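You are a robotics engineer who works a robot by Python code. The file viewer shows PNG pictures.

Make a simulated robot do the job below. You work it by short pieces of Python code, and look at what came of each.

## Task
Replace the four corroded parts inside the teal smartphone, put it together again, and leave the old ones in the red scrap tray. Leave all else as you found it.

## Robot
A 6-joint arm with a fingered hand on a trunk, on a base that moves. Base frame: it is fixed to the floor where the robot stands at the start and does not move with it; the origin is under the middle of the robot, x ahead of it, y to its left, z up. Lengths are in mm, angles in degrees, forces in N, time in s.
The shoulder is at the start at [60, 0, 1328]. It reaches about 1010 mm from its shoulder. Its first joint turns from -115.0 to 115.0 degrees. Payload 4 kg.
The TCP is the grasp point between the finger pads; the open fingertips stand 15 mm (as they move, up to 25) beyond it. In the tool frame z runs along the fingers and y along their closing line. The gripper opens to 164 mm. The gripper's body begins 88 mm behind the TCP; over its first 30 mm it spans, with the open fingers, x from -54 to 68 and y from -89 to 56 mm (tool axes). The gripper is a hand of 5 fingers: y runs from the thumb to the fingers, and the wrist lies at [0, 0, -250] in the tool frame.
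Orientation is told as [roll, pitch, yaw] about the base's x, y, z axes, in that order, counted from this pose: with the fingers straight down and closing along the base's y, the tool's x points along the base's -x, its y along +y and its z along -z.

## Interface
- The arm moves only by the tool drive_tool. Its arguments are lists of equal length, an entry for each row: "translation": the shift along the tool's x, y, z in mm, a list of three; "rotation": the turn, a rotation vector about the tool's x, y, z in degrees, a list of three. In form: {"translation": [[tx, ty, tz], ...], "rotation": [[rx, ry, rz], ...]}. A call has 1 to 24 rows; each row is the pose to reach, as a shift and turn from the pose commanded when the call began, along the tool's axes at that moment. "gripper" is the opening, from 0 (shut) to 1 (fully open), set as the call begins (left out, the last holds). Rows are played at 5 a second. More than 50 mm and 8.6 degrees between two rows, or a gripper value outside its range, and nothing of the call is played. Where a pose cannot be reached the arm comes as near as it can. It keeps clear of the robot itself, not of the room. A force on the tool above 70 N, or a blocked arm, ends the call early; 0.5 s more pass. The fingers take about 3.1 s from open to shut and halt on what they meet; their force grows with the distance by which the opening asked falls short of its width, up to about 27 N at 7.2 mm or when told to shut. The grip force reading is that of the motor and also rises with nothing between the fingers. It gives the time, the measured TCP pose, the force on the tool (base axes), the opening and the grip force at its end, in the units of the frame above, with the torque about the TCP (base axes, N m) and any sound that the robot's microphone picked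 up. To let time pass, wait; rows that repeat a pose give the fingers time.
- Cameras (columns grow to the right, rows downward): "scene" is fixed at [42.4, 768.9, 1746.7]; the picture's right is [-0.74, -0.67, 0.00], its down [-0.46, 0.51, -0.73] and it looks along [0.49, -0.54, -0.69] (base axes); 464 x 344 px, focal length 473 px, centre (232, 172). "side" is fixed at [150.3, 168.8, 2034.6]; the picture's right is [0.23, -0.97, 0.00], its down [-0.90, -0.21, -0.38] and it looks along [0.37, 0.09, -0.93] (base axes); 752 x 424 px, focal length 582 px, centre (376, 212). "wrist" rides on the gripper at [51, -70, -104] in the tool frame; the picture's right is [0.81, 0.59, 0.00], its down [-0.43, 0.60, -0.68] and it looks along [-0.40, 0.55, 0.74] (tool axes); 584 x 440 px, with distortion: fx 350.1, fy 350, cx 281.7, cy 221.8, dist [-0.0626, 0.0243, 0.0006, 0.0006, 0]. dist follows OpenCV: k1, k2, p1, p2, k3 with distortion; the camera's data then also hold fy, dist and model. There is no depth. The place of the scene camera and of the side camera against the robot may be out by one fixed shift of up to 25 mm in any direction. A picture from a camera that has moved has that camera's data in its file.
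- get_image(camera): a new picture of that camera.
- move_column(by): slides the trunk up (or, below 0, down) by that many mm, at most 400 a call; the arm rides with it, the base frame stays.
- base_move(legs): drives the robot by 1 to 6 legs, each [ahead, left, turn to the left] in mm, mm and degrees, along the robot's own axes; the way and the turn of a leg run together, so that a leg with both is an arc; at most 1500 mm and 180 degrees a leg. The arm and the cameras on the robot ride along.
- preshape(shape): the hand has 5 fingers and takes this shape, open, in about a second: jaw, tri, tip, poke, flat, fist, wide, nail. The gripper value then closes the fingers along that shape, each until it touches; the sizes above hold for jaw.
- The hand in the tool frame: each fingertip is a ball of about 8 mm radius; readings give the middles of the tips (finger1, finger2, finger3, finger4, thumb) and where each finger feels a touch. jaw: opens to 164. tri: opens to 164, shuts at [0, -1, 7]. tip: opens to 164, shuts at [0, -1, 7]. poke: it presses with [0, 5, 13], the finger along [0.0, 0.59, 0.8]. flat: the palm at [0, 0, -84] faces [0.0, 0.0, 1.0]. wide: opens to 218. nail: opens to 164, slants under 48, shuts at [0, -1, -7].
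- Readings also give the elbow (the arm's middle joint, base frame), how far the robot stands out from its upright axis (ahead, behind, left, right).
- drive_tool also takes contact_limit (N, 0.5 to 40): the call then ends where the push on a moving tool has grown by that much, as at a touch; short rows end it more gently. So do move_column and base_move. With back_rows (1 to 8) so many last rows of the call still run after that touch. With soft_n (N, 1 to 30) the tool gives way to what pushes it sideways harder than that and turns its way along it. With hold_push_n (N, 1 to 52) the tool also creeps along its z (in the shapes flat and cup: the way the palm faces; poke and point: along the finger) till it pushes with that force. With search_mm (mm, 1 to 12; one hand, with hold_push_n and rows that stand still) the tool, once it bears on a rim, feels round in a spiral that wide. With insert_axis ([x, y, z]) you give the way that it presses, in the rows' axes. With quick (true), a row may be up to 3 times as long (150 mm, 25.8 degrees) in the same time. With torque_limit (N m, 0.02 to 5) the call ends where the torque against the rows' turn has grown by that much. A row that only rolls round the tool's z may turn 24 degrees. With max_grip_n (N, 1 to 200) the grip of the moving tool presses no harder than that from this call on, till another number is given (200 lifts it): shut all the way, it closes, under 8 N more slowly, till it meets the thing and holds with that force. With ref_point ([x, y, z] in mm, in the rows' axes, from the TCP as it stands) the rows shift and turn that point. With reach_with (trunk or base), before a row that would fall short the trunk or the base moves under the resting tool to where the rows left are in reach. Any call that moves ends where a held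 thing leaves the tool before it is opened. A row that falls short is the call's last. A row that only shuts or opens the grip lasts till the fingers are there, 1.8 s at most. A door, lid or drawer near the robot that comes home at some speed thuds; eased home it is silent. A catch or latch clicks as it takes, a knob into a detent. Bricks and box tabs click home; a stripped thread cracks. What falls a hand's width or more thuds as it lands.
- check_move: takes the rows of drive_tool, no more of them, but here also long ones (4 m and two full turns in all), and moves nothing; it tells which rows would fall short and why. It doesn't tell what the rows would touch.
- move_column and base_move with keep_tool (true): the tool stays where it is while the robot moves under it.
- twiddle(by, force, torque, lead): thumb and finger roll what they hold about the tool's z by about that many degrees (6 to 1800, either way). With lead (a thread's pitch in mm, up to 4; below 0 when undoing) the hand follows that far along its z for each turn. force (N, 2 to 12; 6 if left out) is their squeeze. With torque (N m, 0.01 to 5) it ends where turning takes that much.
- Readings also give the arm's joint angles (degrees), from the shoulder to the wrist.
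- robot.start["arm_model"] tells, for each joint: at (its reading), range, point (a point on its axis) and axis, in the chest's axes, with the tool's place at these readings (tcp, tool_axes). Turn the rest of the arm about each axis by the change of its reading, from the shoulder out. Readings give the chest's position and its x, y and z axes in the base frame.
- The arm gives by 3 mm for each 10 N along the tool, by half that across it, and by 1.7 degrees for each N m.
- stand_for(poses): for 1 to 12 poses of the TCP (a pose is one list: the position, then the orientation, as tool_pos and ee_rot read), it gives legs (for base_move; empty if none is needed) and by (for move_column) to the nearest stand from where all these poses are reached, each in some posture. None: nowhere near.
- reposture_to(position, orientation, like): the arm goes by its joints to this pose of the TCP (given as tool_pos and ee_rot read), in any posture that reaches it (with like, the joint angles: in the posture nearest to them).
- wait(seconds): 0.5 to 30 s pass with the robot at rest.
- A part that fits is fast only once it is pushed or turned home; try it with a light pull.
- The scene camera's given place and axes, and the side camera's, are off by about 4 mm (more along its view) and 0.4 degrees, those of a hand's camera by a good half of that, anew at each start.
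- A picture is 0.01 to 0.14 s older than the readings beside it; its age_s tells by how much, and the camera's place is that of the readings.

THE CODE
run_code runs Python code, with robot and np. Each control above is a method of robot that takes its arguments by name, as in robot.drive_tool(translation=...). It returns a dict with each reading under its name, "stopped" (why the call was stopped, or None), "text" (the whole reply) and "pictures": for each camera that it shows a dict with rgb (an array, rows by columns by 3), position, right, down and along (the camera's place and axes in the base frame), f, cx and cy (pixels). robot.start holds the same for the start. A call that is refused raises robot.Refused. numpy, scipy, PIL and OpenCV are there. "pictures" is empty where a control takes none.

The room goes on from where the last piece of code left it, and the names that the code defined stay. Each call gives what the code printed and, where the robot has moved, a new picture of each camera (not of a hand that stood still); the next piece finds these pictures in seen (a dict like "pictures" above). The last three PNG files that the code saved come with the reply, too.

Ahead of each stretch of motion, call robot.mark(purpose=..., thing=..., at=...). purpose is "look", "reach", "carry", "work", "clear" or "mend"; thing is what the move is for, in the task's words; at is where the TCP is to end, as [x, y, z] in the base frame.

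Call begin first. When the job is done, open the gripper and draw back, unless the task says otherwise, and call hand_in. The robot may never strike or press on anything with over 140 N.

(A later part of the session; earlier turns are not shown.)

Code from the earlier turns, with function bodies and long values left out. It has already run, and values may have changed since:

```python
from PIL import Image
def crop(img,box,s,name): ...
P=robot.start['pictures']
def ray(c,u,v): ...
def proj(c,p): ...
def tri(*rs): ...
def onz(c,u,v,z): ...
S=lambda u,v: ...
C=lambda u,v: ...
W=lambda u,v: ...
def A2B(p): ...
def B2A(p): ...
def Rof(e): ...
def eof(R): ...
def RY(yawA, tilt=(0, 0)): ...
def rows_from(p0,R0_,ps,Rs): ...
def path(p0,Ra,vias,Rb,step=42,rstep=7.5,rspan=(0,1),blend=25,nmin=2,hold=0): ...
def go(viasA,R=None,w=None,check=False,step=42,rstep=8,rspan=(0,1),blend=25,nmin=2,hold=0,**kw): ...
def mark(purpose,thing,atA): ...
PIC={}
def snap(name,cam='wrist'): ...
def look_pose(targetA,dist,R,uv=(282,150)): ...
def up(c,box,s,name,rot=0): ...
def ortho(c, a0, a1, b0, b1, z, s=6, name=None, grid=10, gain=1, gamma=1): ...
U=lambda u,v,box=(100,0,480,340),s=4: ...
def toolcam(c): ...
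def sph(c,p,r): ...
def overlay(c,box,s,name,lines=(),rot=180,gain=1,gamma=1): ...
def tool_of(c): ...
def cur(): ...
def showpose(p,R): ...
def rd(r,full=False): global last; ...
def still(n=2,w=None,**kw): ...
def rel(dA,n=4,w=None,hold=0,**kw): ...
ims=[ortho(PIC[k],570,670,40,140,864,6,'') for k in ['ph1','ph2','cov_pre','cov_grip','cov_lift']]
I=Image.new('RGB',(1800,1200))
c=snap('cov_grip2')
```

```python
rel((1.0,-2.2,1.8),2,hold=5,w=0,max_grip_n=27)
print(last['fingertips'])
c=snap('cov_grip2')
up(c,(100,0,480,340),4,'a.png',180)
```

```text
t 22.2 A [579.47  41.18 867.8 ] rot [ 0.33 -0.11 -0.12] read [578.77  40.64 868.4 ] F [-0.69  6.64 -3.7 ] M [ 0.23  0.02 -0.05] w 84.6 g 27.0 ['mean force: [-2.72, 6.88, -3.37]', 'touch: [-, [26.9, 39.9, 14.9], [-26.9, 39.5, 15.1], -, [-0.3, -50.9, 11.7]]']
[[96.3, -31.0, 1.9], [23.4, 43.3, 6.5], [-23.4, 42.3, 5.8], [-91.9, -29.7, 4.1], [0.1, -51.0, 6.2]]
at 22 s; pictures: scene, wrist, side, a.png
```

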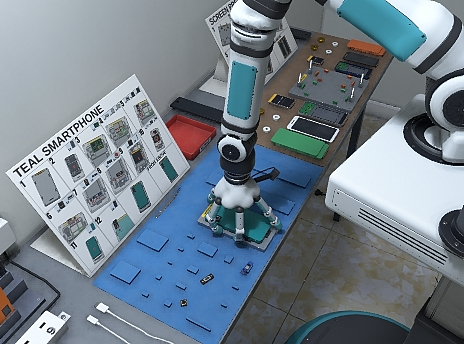

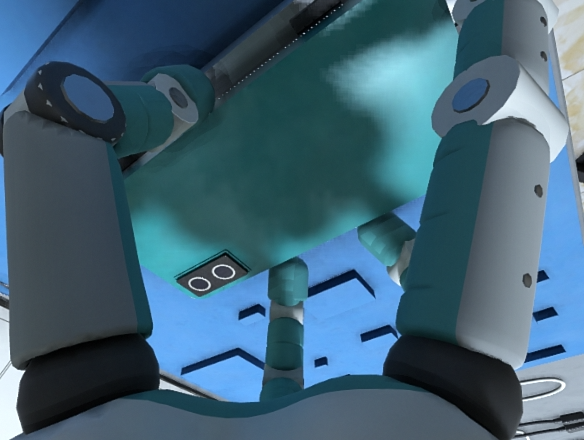

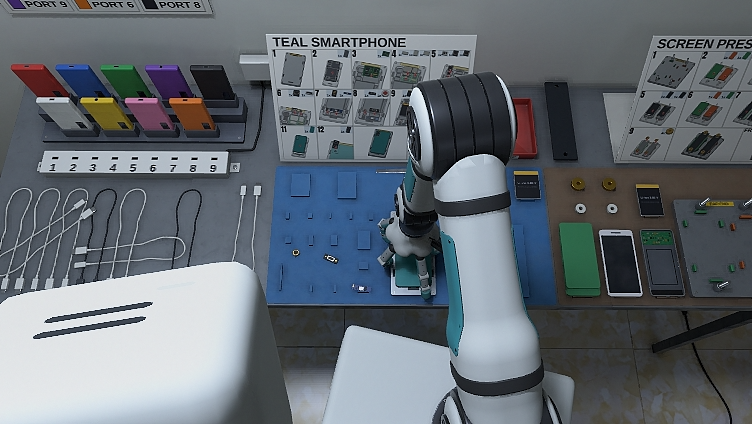

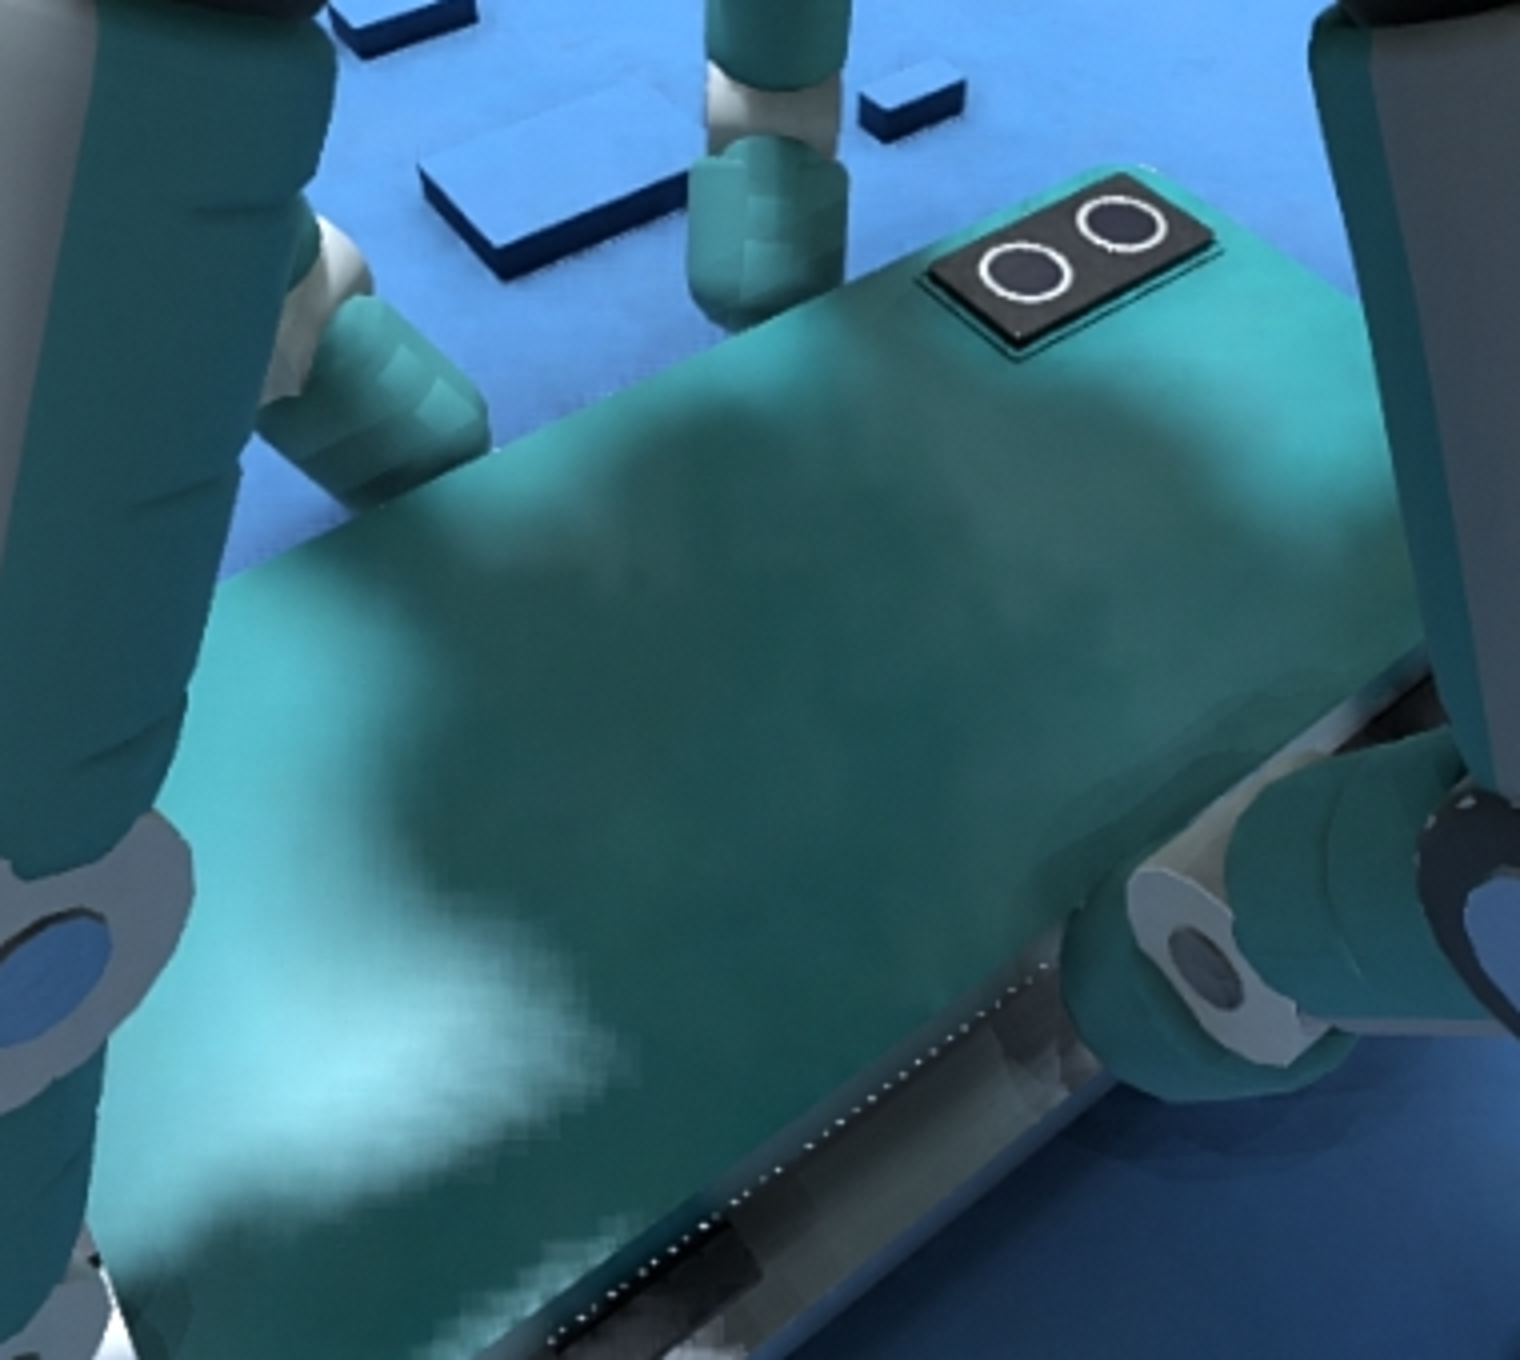

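```python
rel((0,0,1.0),2,hold=4,w=0,max_grip_n=3)
print(last['fingertips'])
c=snap('cov_grip3')
```

```text
t 24.0 A [580.    43.19 870.06] rot [ 0.23 -0.2  -0.09] read [579.87  41.82 869.7 ] F [ 0.17  3.76 -0.1 ] M [ 0.08 -0.03 -0.03] w 87.6 g 3.6 ['mean force: [-2.07, 6.55, -1.22]', 'touch: [-, [30.8, 40.7, 15.6], [-31.1, 38.2, 14.7], -, -]', 'stopped in row 6: the held thing left the tool; the commanded pose is now the measured one']
[[102.9, -32.3, -2.4], [26.7, 41.7, 7.2], [-27.3, 42.3, 5.3], [-98.8, -32.3, 0.1], [0.3, -53.1, 6.0]]
at 25 s; pictures: scene, wrist, side
```

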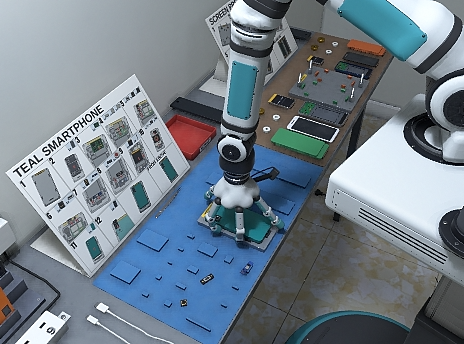

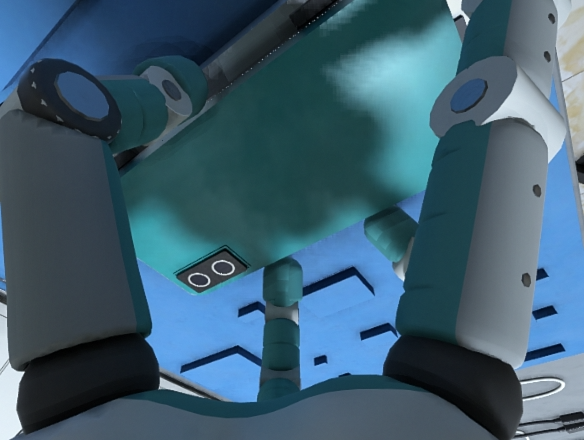

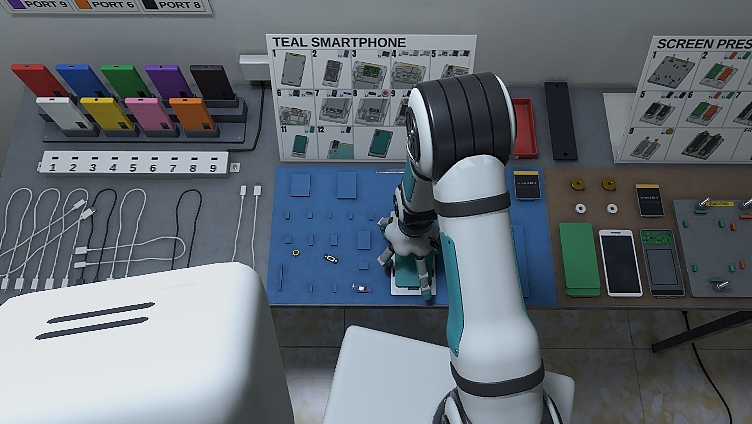

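```python
rel((0.5,-2.6,1.3),2,hold=4,w=0,max_grip_n=6)
print(last['fingertips'])
c=snap('cov_grip3')
```

```text
t 29.1 A [579.59  40.59 872.02] rot [ 0.2  -0.09 -0.15] read [579.75  40.   871.2 ] F [-0.79  4.91  0.3 ] M [ 0.05 -0.03  0.  ] w 82.3 g 5.7 ['mean force: [-1.11, 4.48, -0.19]', 'touch: [-, [26.8, 32.1, 5.9], [-25.8, 32.7, 6.4], -, [-0.2, -42.9, 5.5]]']
[[98.5, -31.9, 1.1], [27.2, 38.6, 5.7], [-25.8, 39.3, 6.1], [-89.9, -29.2, 5.4], [-0.4, -49.0, 6.4]]
at 29 s; pictures: scene, wrist, side
```

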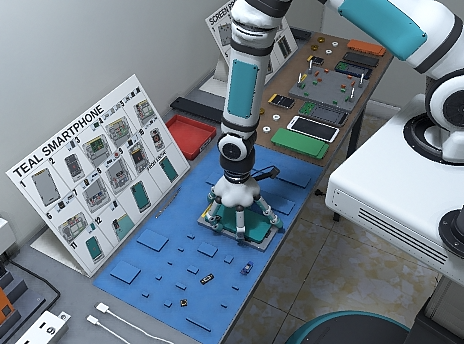

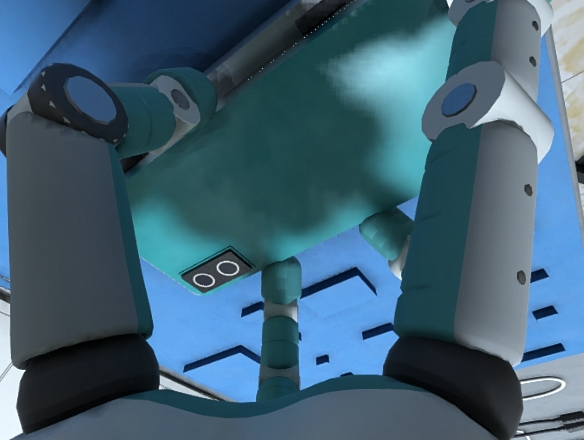

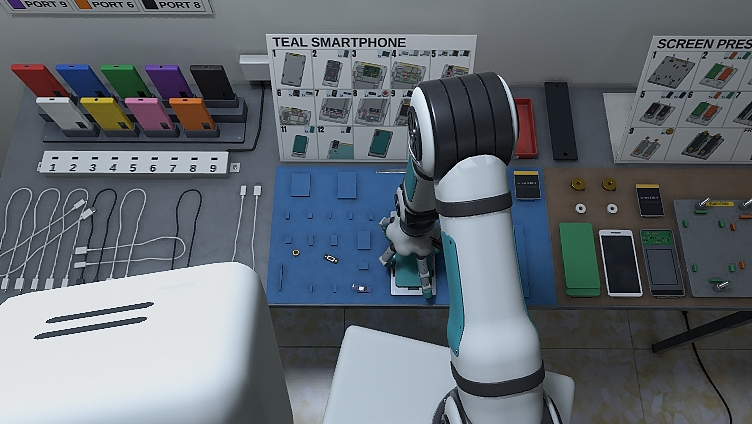

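```python
rel((0,0.7,-2.0),2,hold=1,w=0,max_grip_n=4)
print(last['fingertips'])
still(3,w=0,max_grip_n=27)
print(last['fingertips'])
c=snap('cov_grip4')
```

```text
t 30.2 A [580.43  39.46 871.19] rot [ 0.06 -0.13 -0.11] read [579.11  41.18 870.1 ] F [-0.94  3.    3.1 ] M [ 0.07  0.03 -0.03] w 81.7 g 3.8 ['touch: [-, [26.5, 32.1, 8.1], [-25.0, 32.1, 6.9], -, [0.3, -44.0, 6.1]]']
[[100.2, -32.3, -0.2], [26.4, 37.9, 6.8], [-25.7, 37.6, 7.0], [-95.4, -31.4, 1.5], [-0.3, -50.0, 6.3]]
t 31.3 A [580.33  39.54 870.85] rot [ 0.03 -0.13 -0.09] read [579.01  41.2  869.7 ] F [-0.68  2.32  2.4 ] M [ 0.05 -0.03  0.02] w 78.0 g 27.0 ['mean force: [-1.21, 2.38, 2.74]', 'touch: [-, [23.2, 32.7, 6.9], [-23.7, 31.7, 5.9], -, [-0.1, -44.1, 6.0]]']
[[100.3, -33.2, 0.4], [24.2, 36.5, 5.6], [-24.7, 36.5, 5.5], [-91.2, -29.4, 4.5], [-0.8, -49.0, 5.6]]
at 31 s; pictures: scene, wrist, side
```

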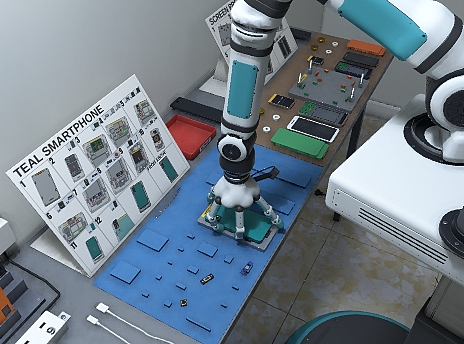

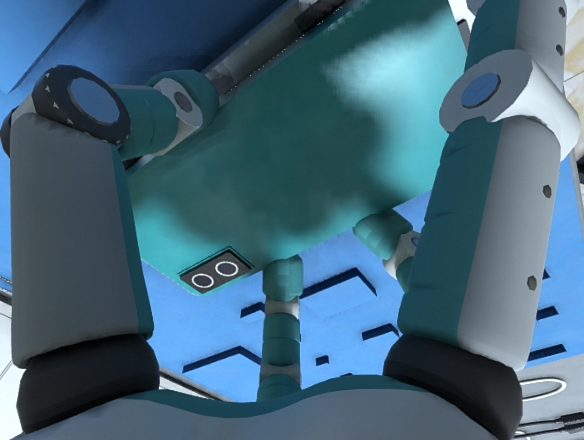

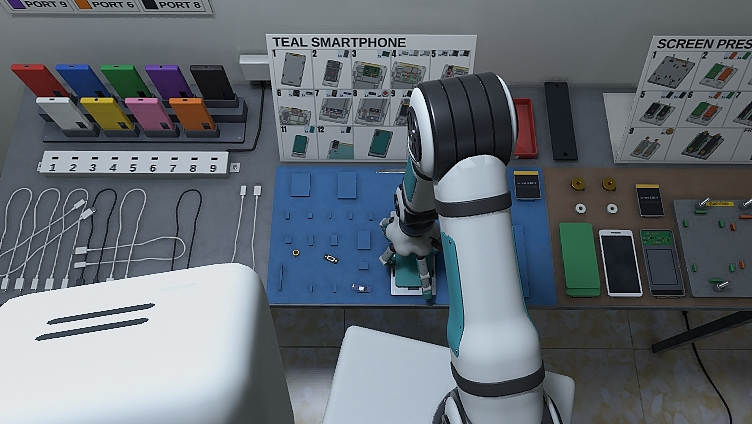

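```python
mark('work','back cover of the teal smartphone',(580,40.5,882))
for i in range(3):
    r=rel((0,0.15,3.5),3,contact_limit=25)
    print(last['fingertips'])
    c=snap('cov_pull%d'%i)
    if r['stopped'] or (i>0 and r['force'][2]>-2): break
```

```text
t 32.2 A [580.3   39.37 871.38] rot [ 0.05 -0.13 -0.1 ] read [578.99  41.11 870.2 ] F [ 0.3   4.76 -0.4 ] M [ 0.06  0.01 -0.01] w 77.9 g 26.7 ['touch: [-, [23.8, 32.3, 6.2], [-23.6, 32.1, 6.2], -, [0.5, -44.1, 5.9]]']
[[93.1, -29.7, 4.3], [24.2, 36.5, 5.6], [-24.7, 36.5, 5.5], [-90.6, -28.2, 4.2], [0.5, -47.8, 6.2]]
t 33.2 A [579.24  40.98 876.  ] rot [ 0.06 -0.25 -0.02] read [577.99  41.24 874.7 ] F [ 0.61  3.86 -0.5 ] M [ 0.02 -0.01  0.01] w 77.9 g 27.1 ['touch: [[82.1, -28.7, 3.9], [23.7, 31.9, 6.1], [-23.9, 32.3, 5.6], -, [0.2, -43.8, 6.3]]', 'heard: pop']
[[89.8, -28.9, 5.1], [24.2, 36.5, 5.6], [-24.7, 36.5, 5.5], [-90.6, -28.2, 4.2], [-0.4, -48.8, 5.9]]
at 33 s; pictures: scene, wrist, side
```

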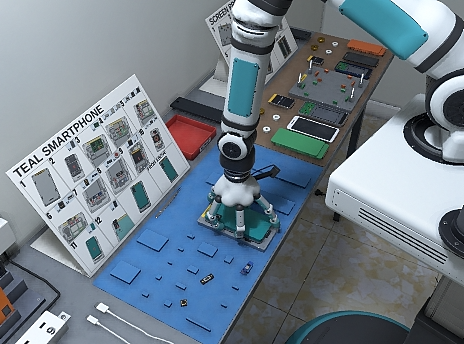

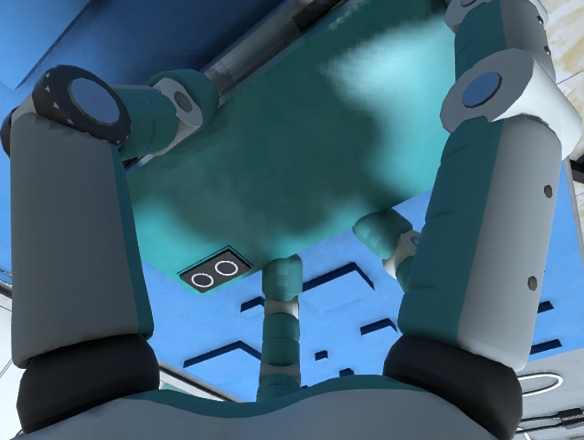

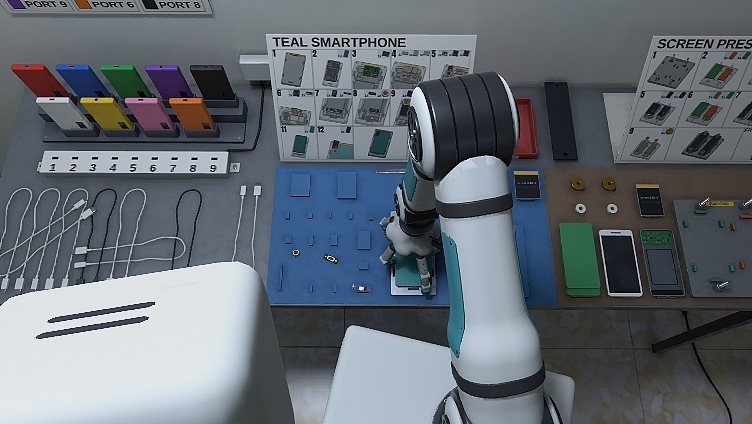

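```python
DC=np.array([1.0,-1.8,-3.0])   # true camera place minus given one, tool axes
def fix(c):
    p,R=tool_of(c); d=dict(c); d['position']=np.array(c['position'])+R@DC; return d
ortho(fix(PIC['w0']),460,800,-260,0,849,4,'a.png')
ortho(fix(PIC['w1']),460,800,-260,0,849,4,'b.png')
ortho(fix(PIC['cov_grip4']),480,690,-20,190,867,6,'c.png')
```

```text
at 33 s; pictures: a.png, b.png, c.png
```

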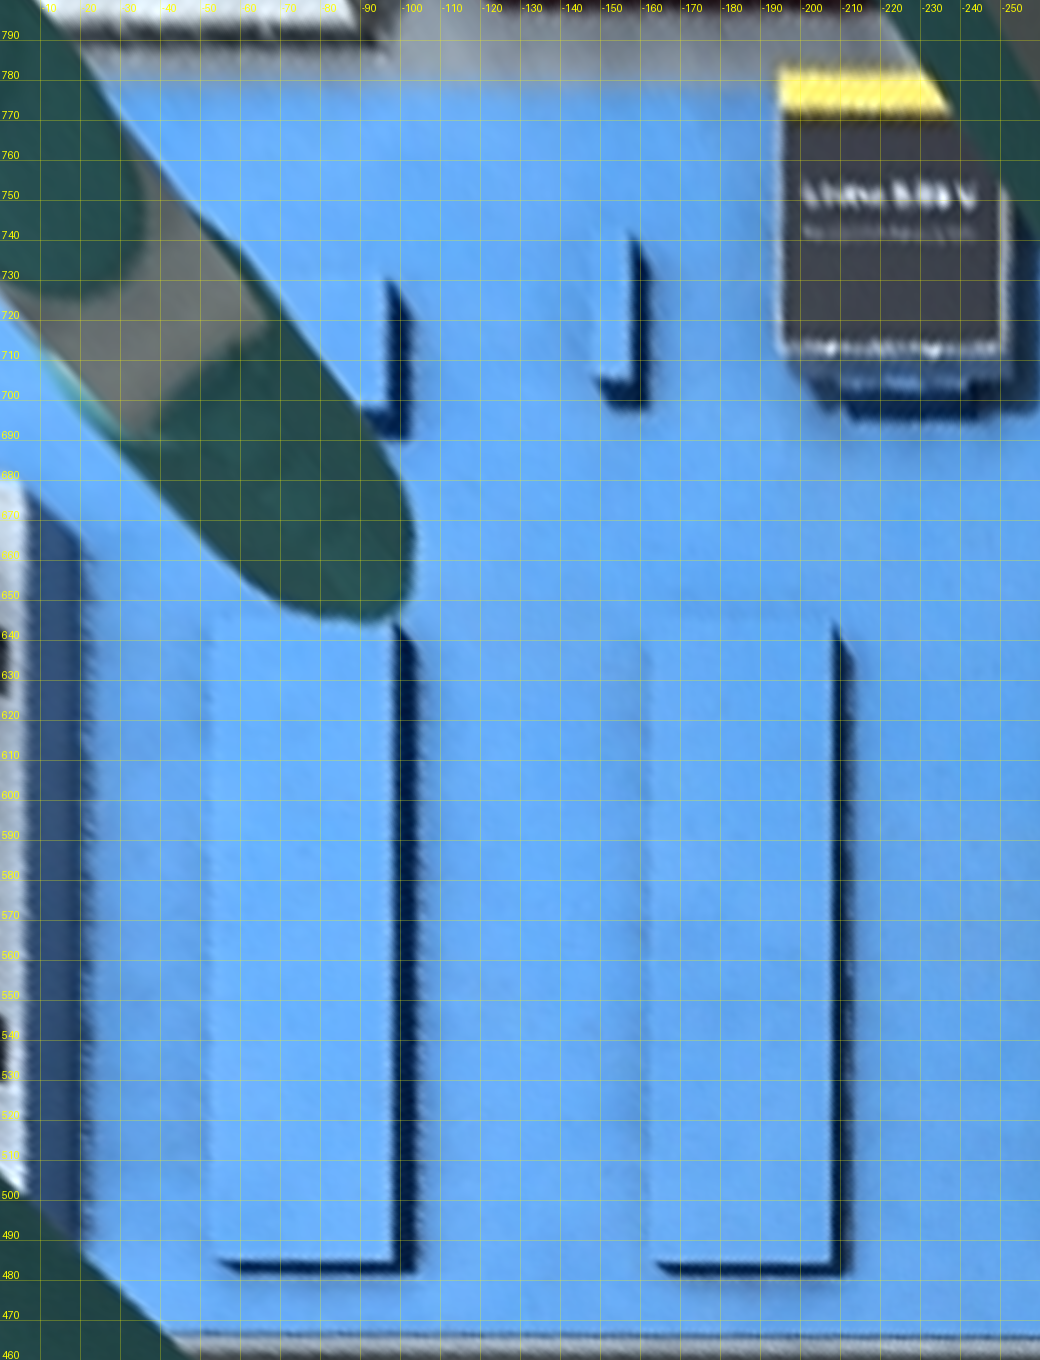

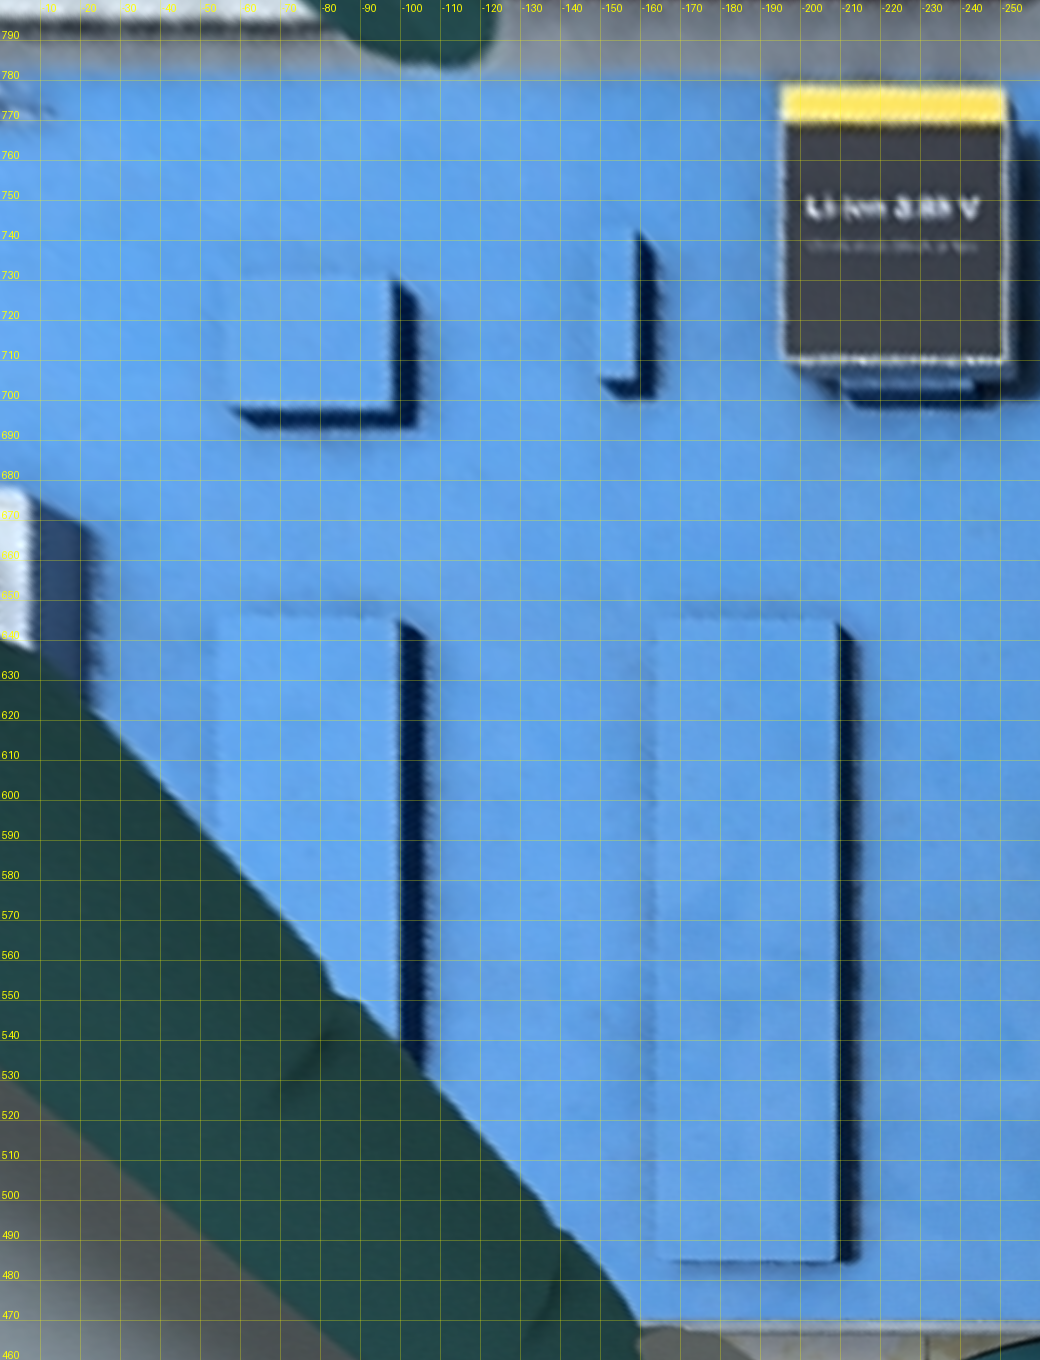

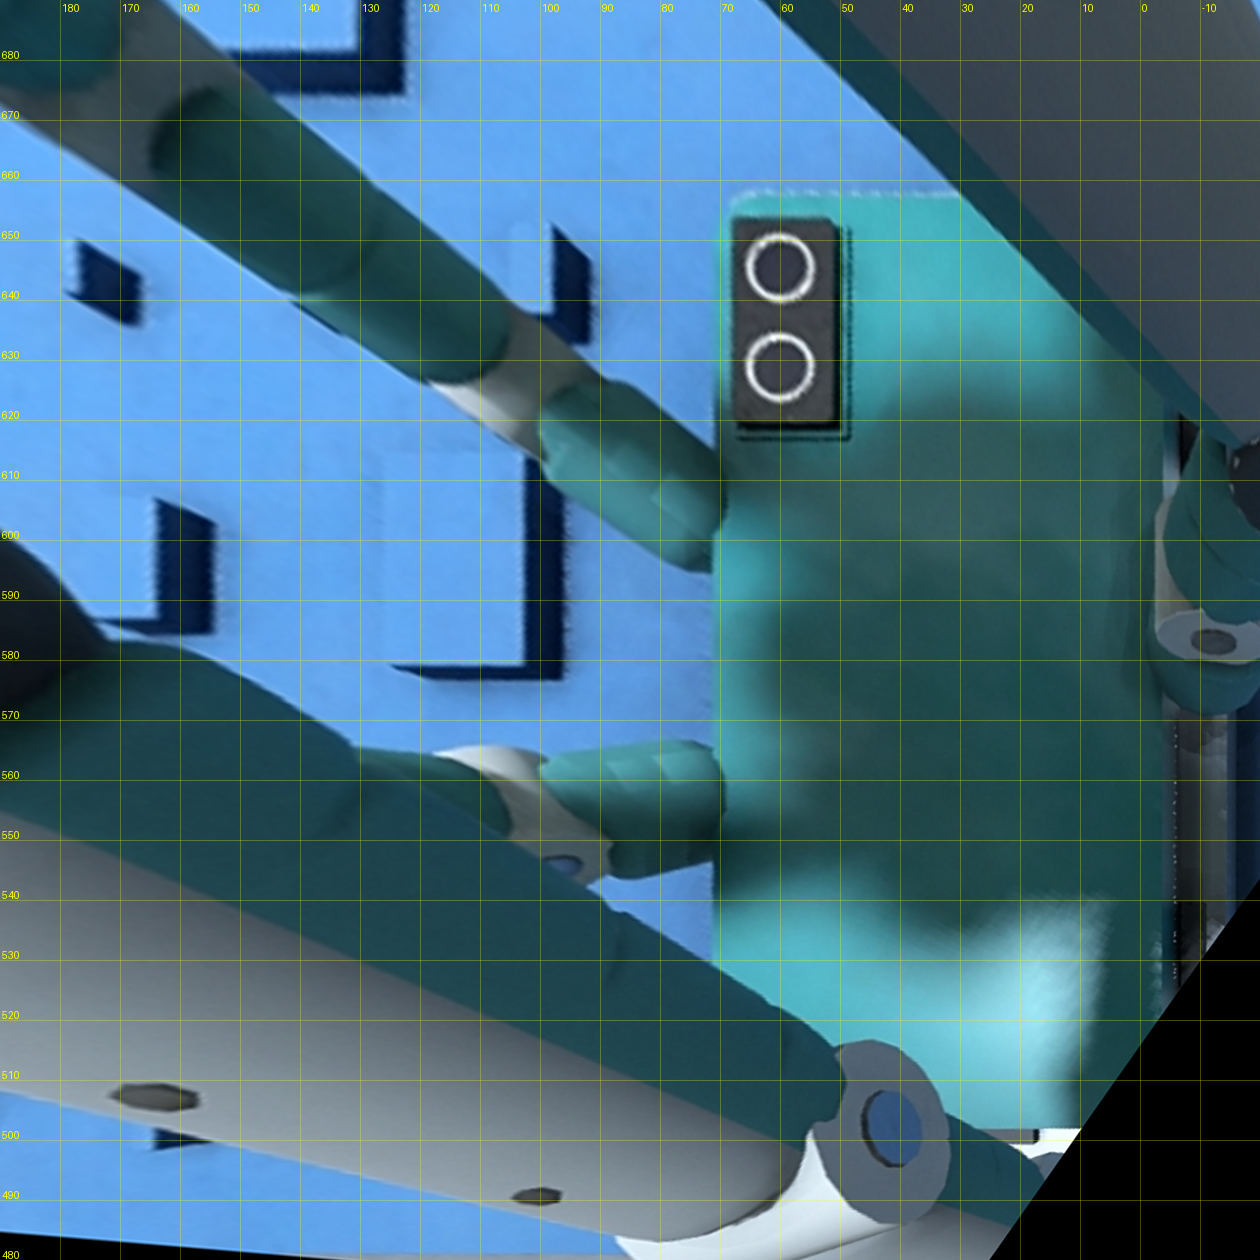

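```python
mark('carry','back cover of the teal smartphone',(565.7,-70.1,861.5))
p,R=cur();pa=B2A(p)
go([(pa[0],pa[1]+.4,905),(565.7,-70.1,905),(565.7,-70.1,872)],RY(0),step=22,blend=16)
print(last['fingertips'])
c=snap('cov_carry')
up(c,(100,0,480,340),4,'a.png',180)
ortho(fix(c),470,680,-130,90,864,5,'b.png')
```

```text
t 35.7 A [566.71 -70.3  870.88] rot [ 0.11 -0.05 -0.16] read [567.09 -71.37 871.3 ] F [ 0.58 -0.14  0.3 ] M [ 0.05 -0.01  0.02] w 77.7 g 27.1 ['touch: [-, [23.8, 30.3, 5.6], [-24.5, 30.1, 5.6], -, [0.1, -46.4, 6.0]]']
[[90.2, -29.7, 5.8], [24.1, 35.0, 6.1], [-24.8, 35.8, 5.6], [-90.6, -28.2, 4.2], [-0.3, -50.8, 6.1]]
at 36 s; pictures: scene, wrist, side, a.png, b.png
```

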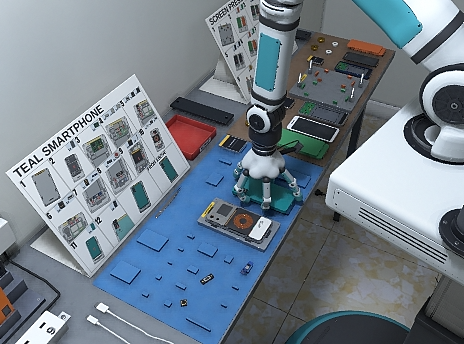

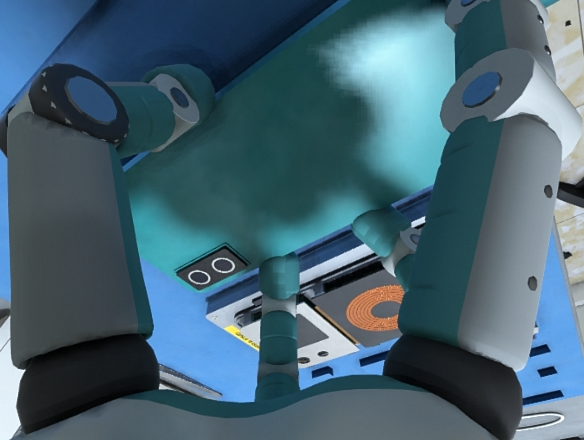

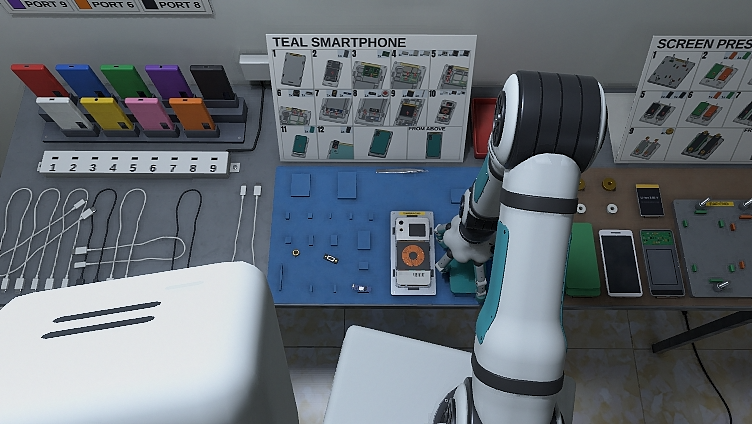

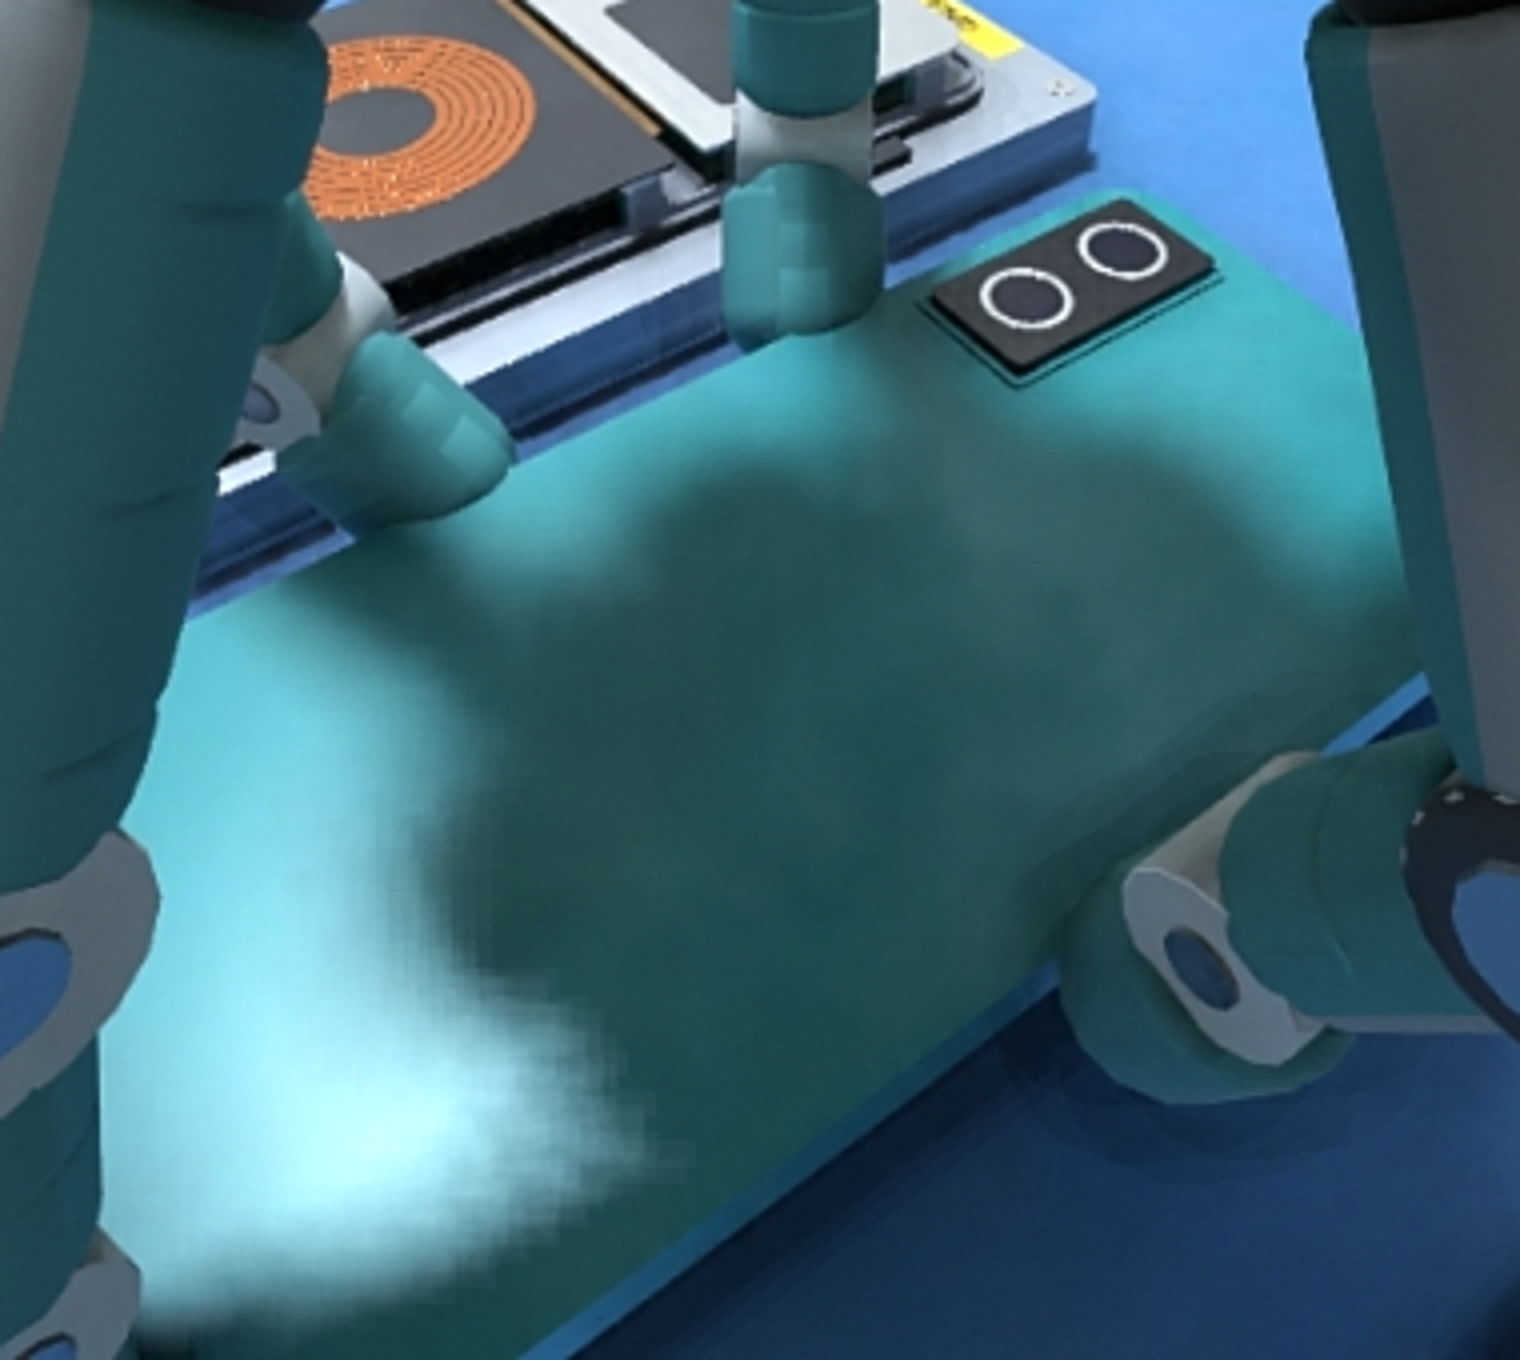

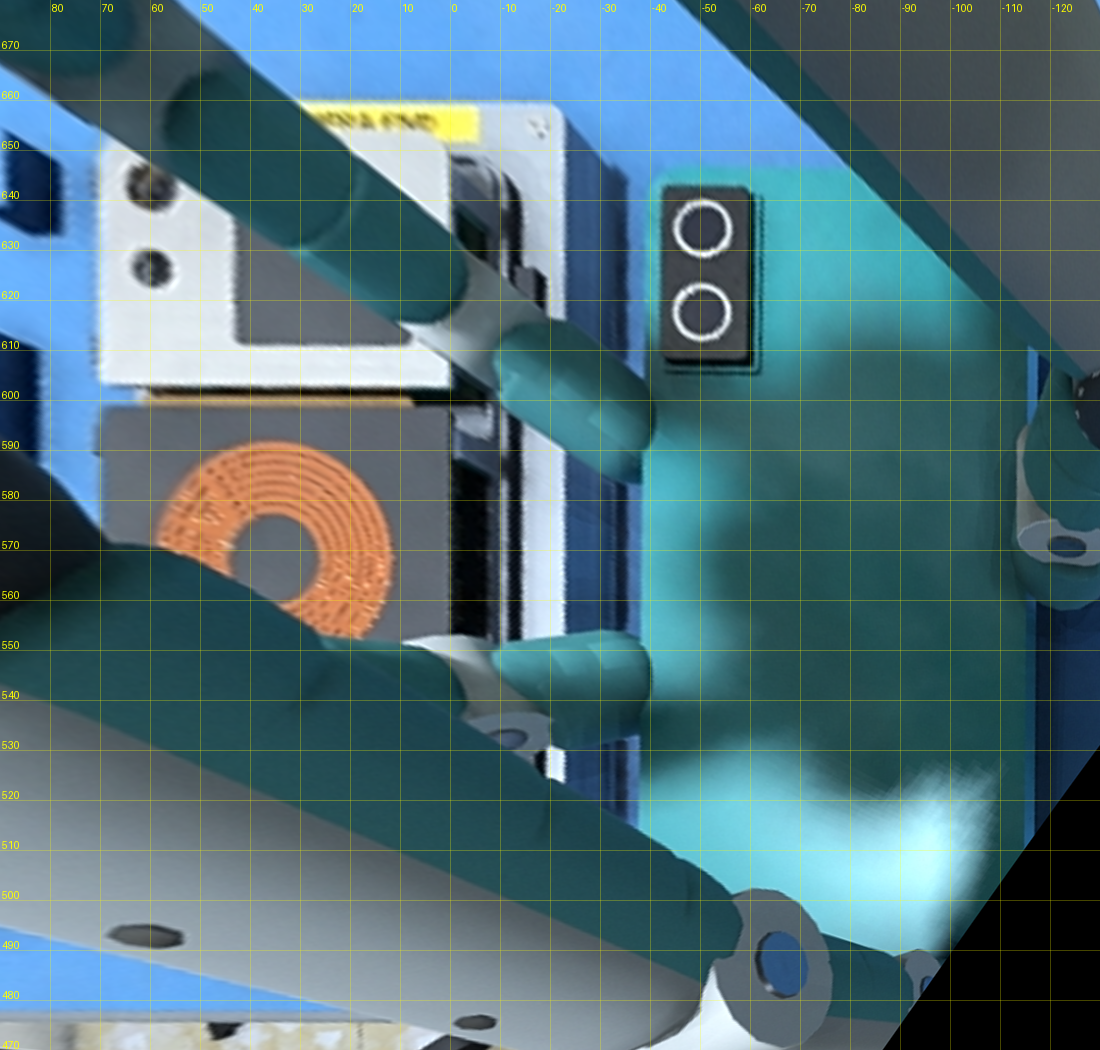

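```python
go([(565.7,-68.2,858.5)],RY(0),step=3,contact_limit=3)
c=snap('cov_down')
print(last['fingertips'])
```

```text
t 37.4 A [566.48 -68.99 862.42] rot [-0.06 -0.1  -0.16] read [565.97 -68.74 861.7 ] F [ 1.07 -0.25  0.1 ] M [-0.02 -0.03  0.  ] w 78.4 g 26.4 ['touch: [-, [24.6, 28.9, 6.2], [-25.8, 29.0, 5.7], -, [-0.3, -47.0, 5.8]]', "stopped in row 6: the force on the tool changed by as much as was asked; the commanded pose now lies on the row's line, as far along as the tool got"]
[[90.2, -29.7, 5.8], [25.2, 33.9, 6.5], [-24.9, 34.1, 6.4], [-90.6, -28.2, 4.2], [-0.3, -50.8, 6.1]]
at 37 s; pictures: scene, wrist, side
```

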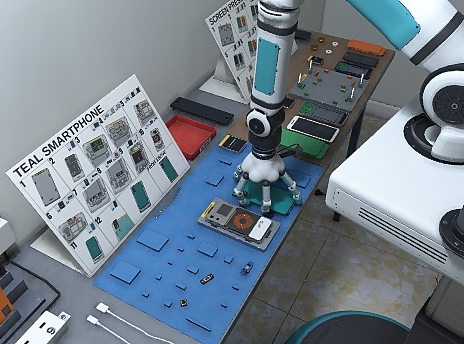

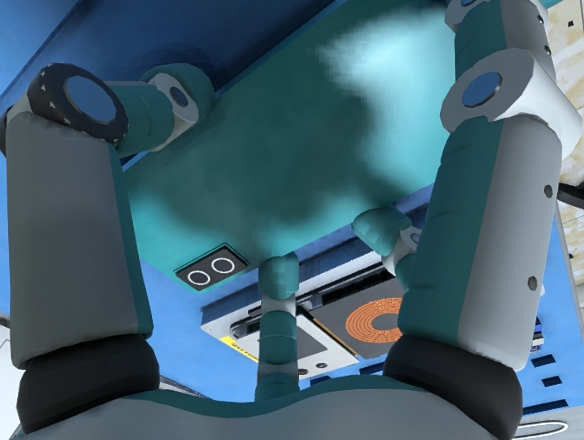

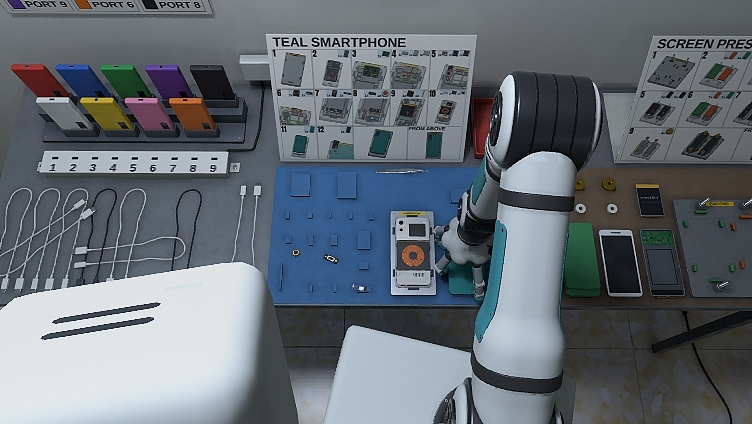

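```python
mark('clear','back cover of the teal smartphone',(566,-69,862))
still(1,w=94)
print(last['fingertips'])
c=snap('cov_rel')
SH=A2B([-0.5,-16,19.5])
def fixs(c):
    d=dict(c); d['position']=np.array(c['position'])+SH; return d
s=snap('side_open','side')
ortho(fixs(s),470,690,-30,100,864,6,'a.png')
s=snap('scene_open','scene')
crop(s['rgb'],(190,190,290,260),14,'c.png')
up(PIC['cov_down'],(190,230,440,400),6,'b.png',180)
```

```text
t 38.9 A [566.48 -68.96 862.31] rot [-0.03 -0.04 -0.17] read [565.94 -68.84 861.6 ] F [-0.83  0.4  -0.8 ] M [-0.01 -0.01  0.01] w 96.2 g 0.1 ['mean force: [-0.07, 0.24, 0.61]']
[[111.0, -35.5, -10.1], [32.7, 44.6, 7.0], [-31.9, 44.7, 6.8], [-109.6, -36.8, -8.3], [0.1, -57.2, 6.3]]
at 39 s; pictures: scene, wrist, side, a.png, c.png, b.png
```

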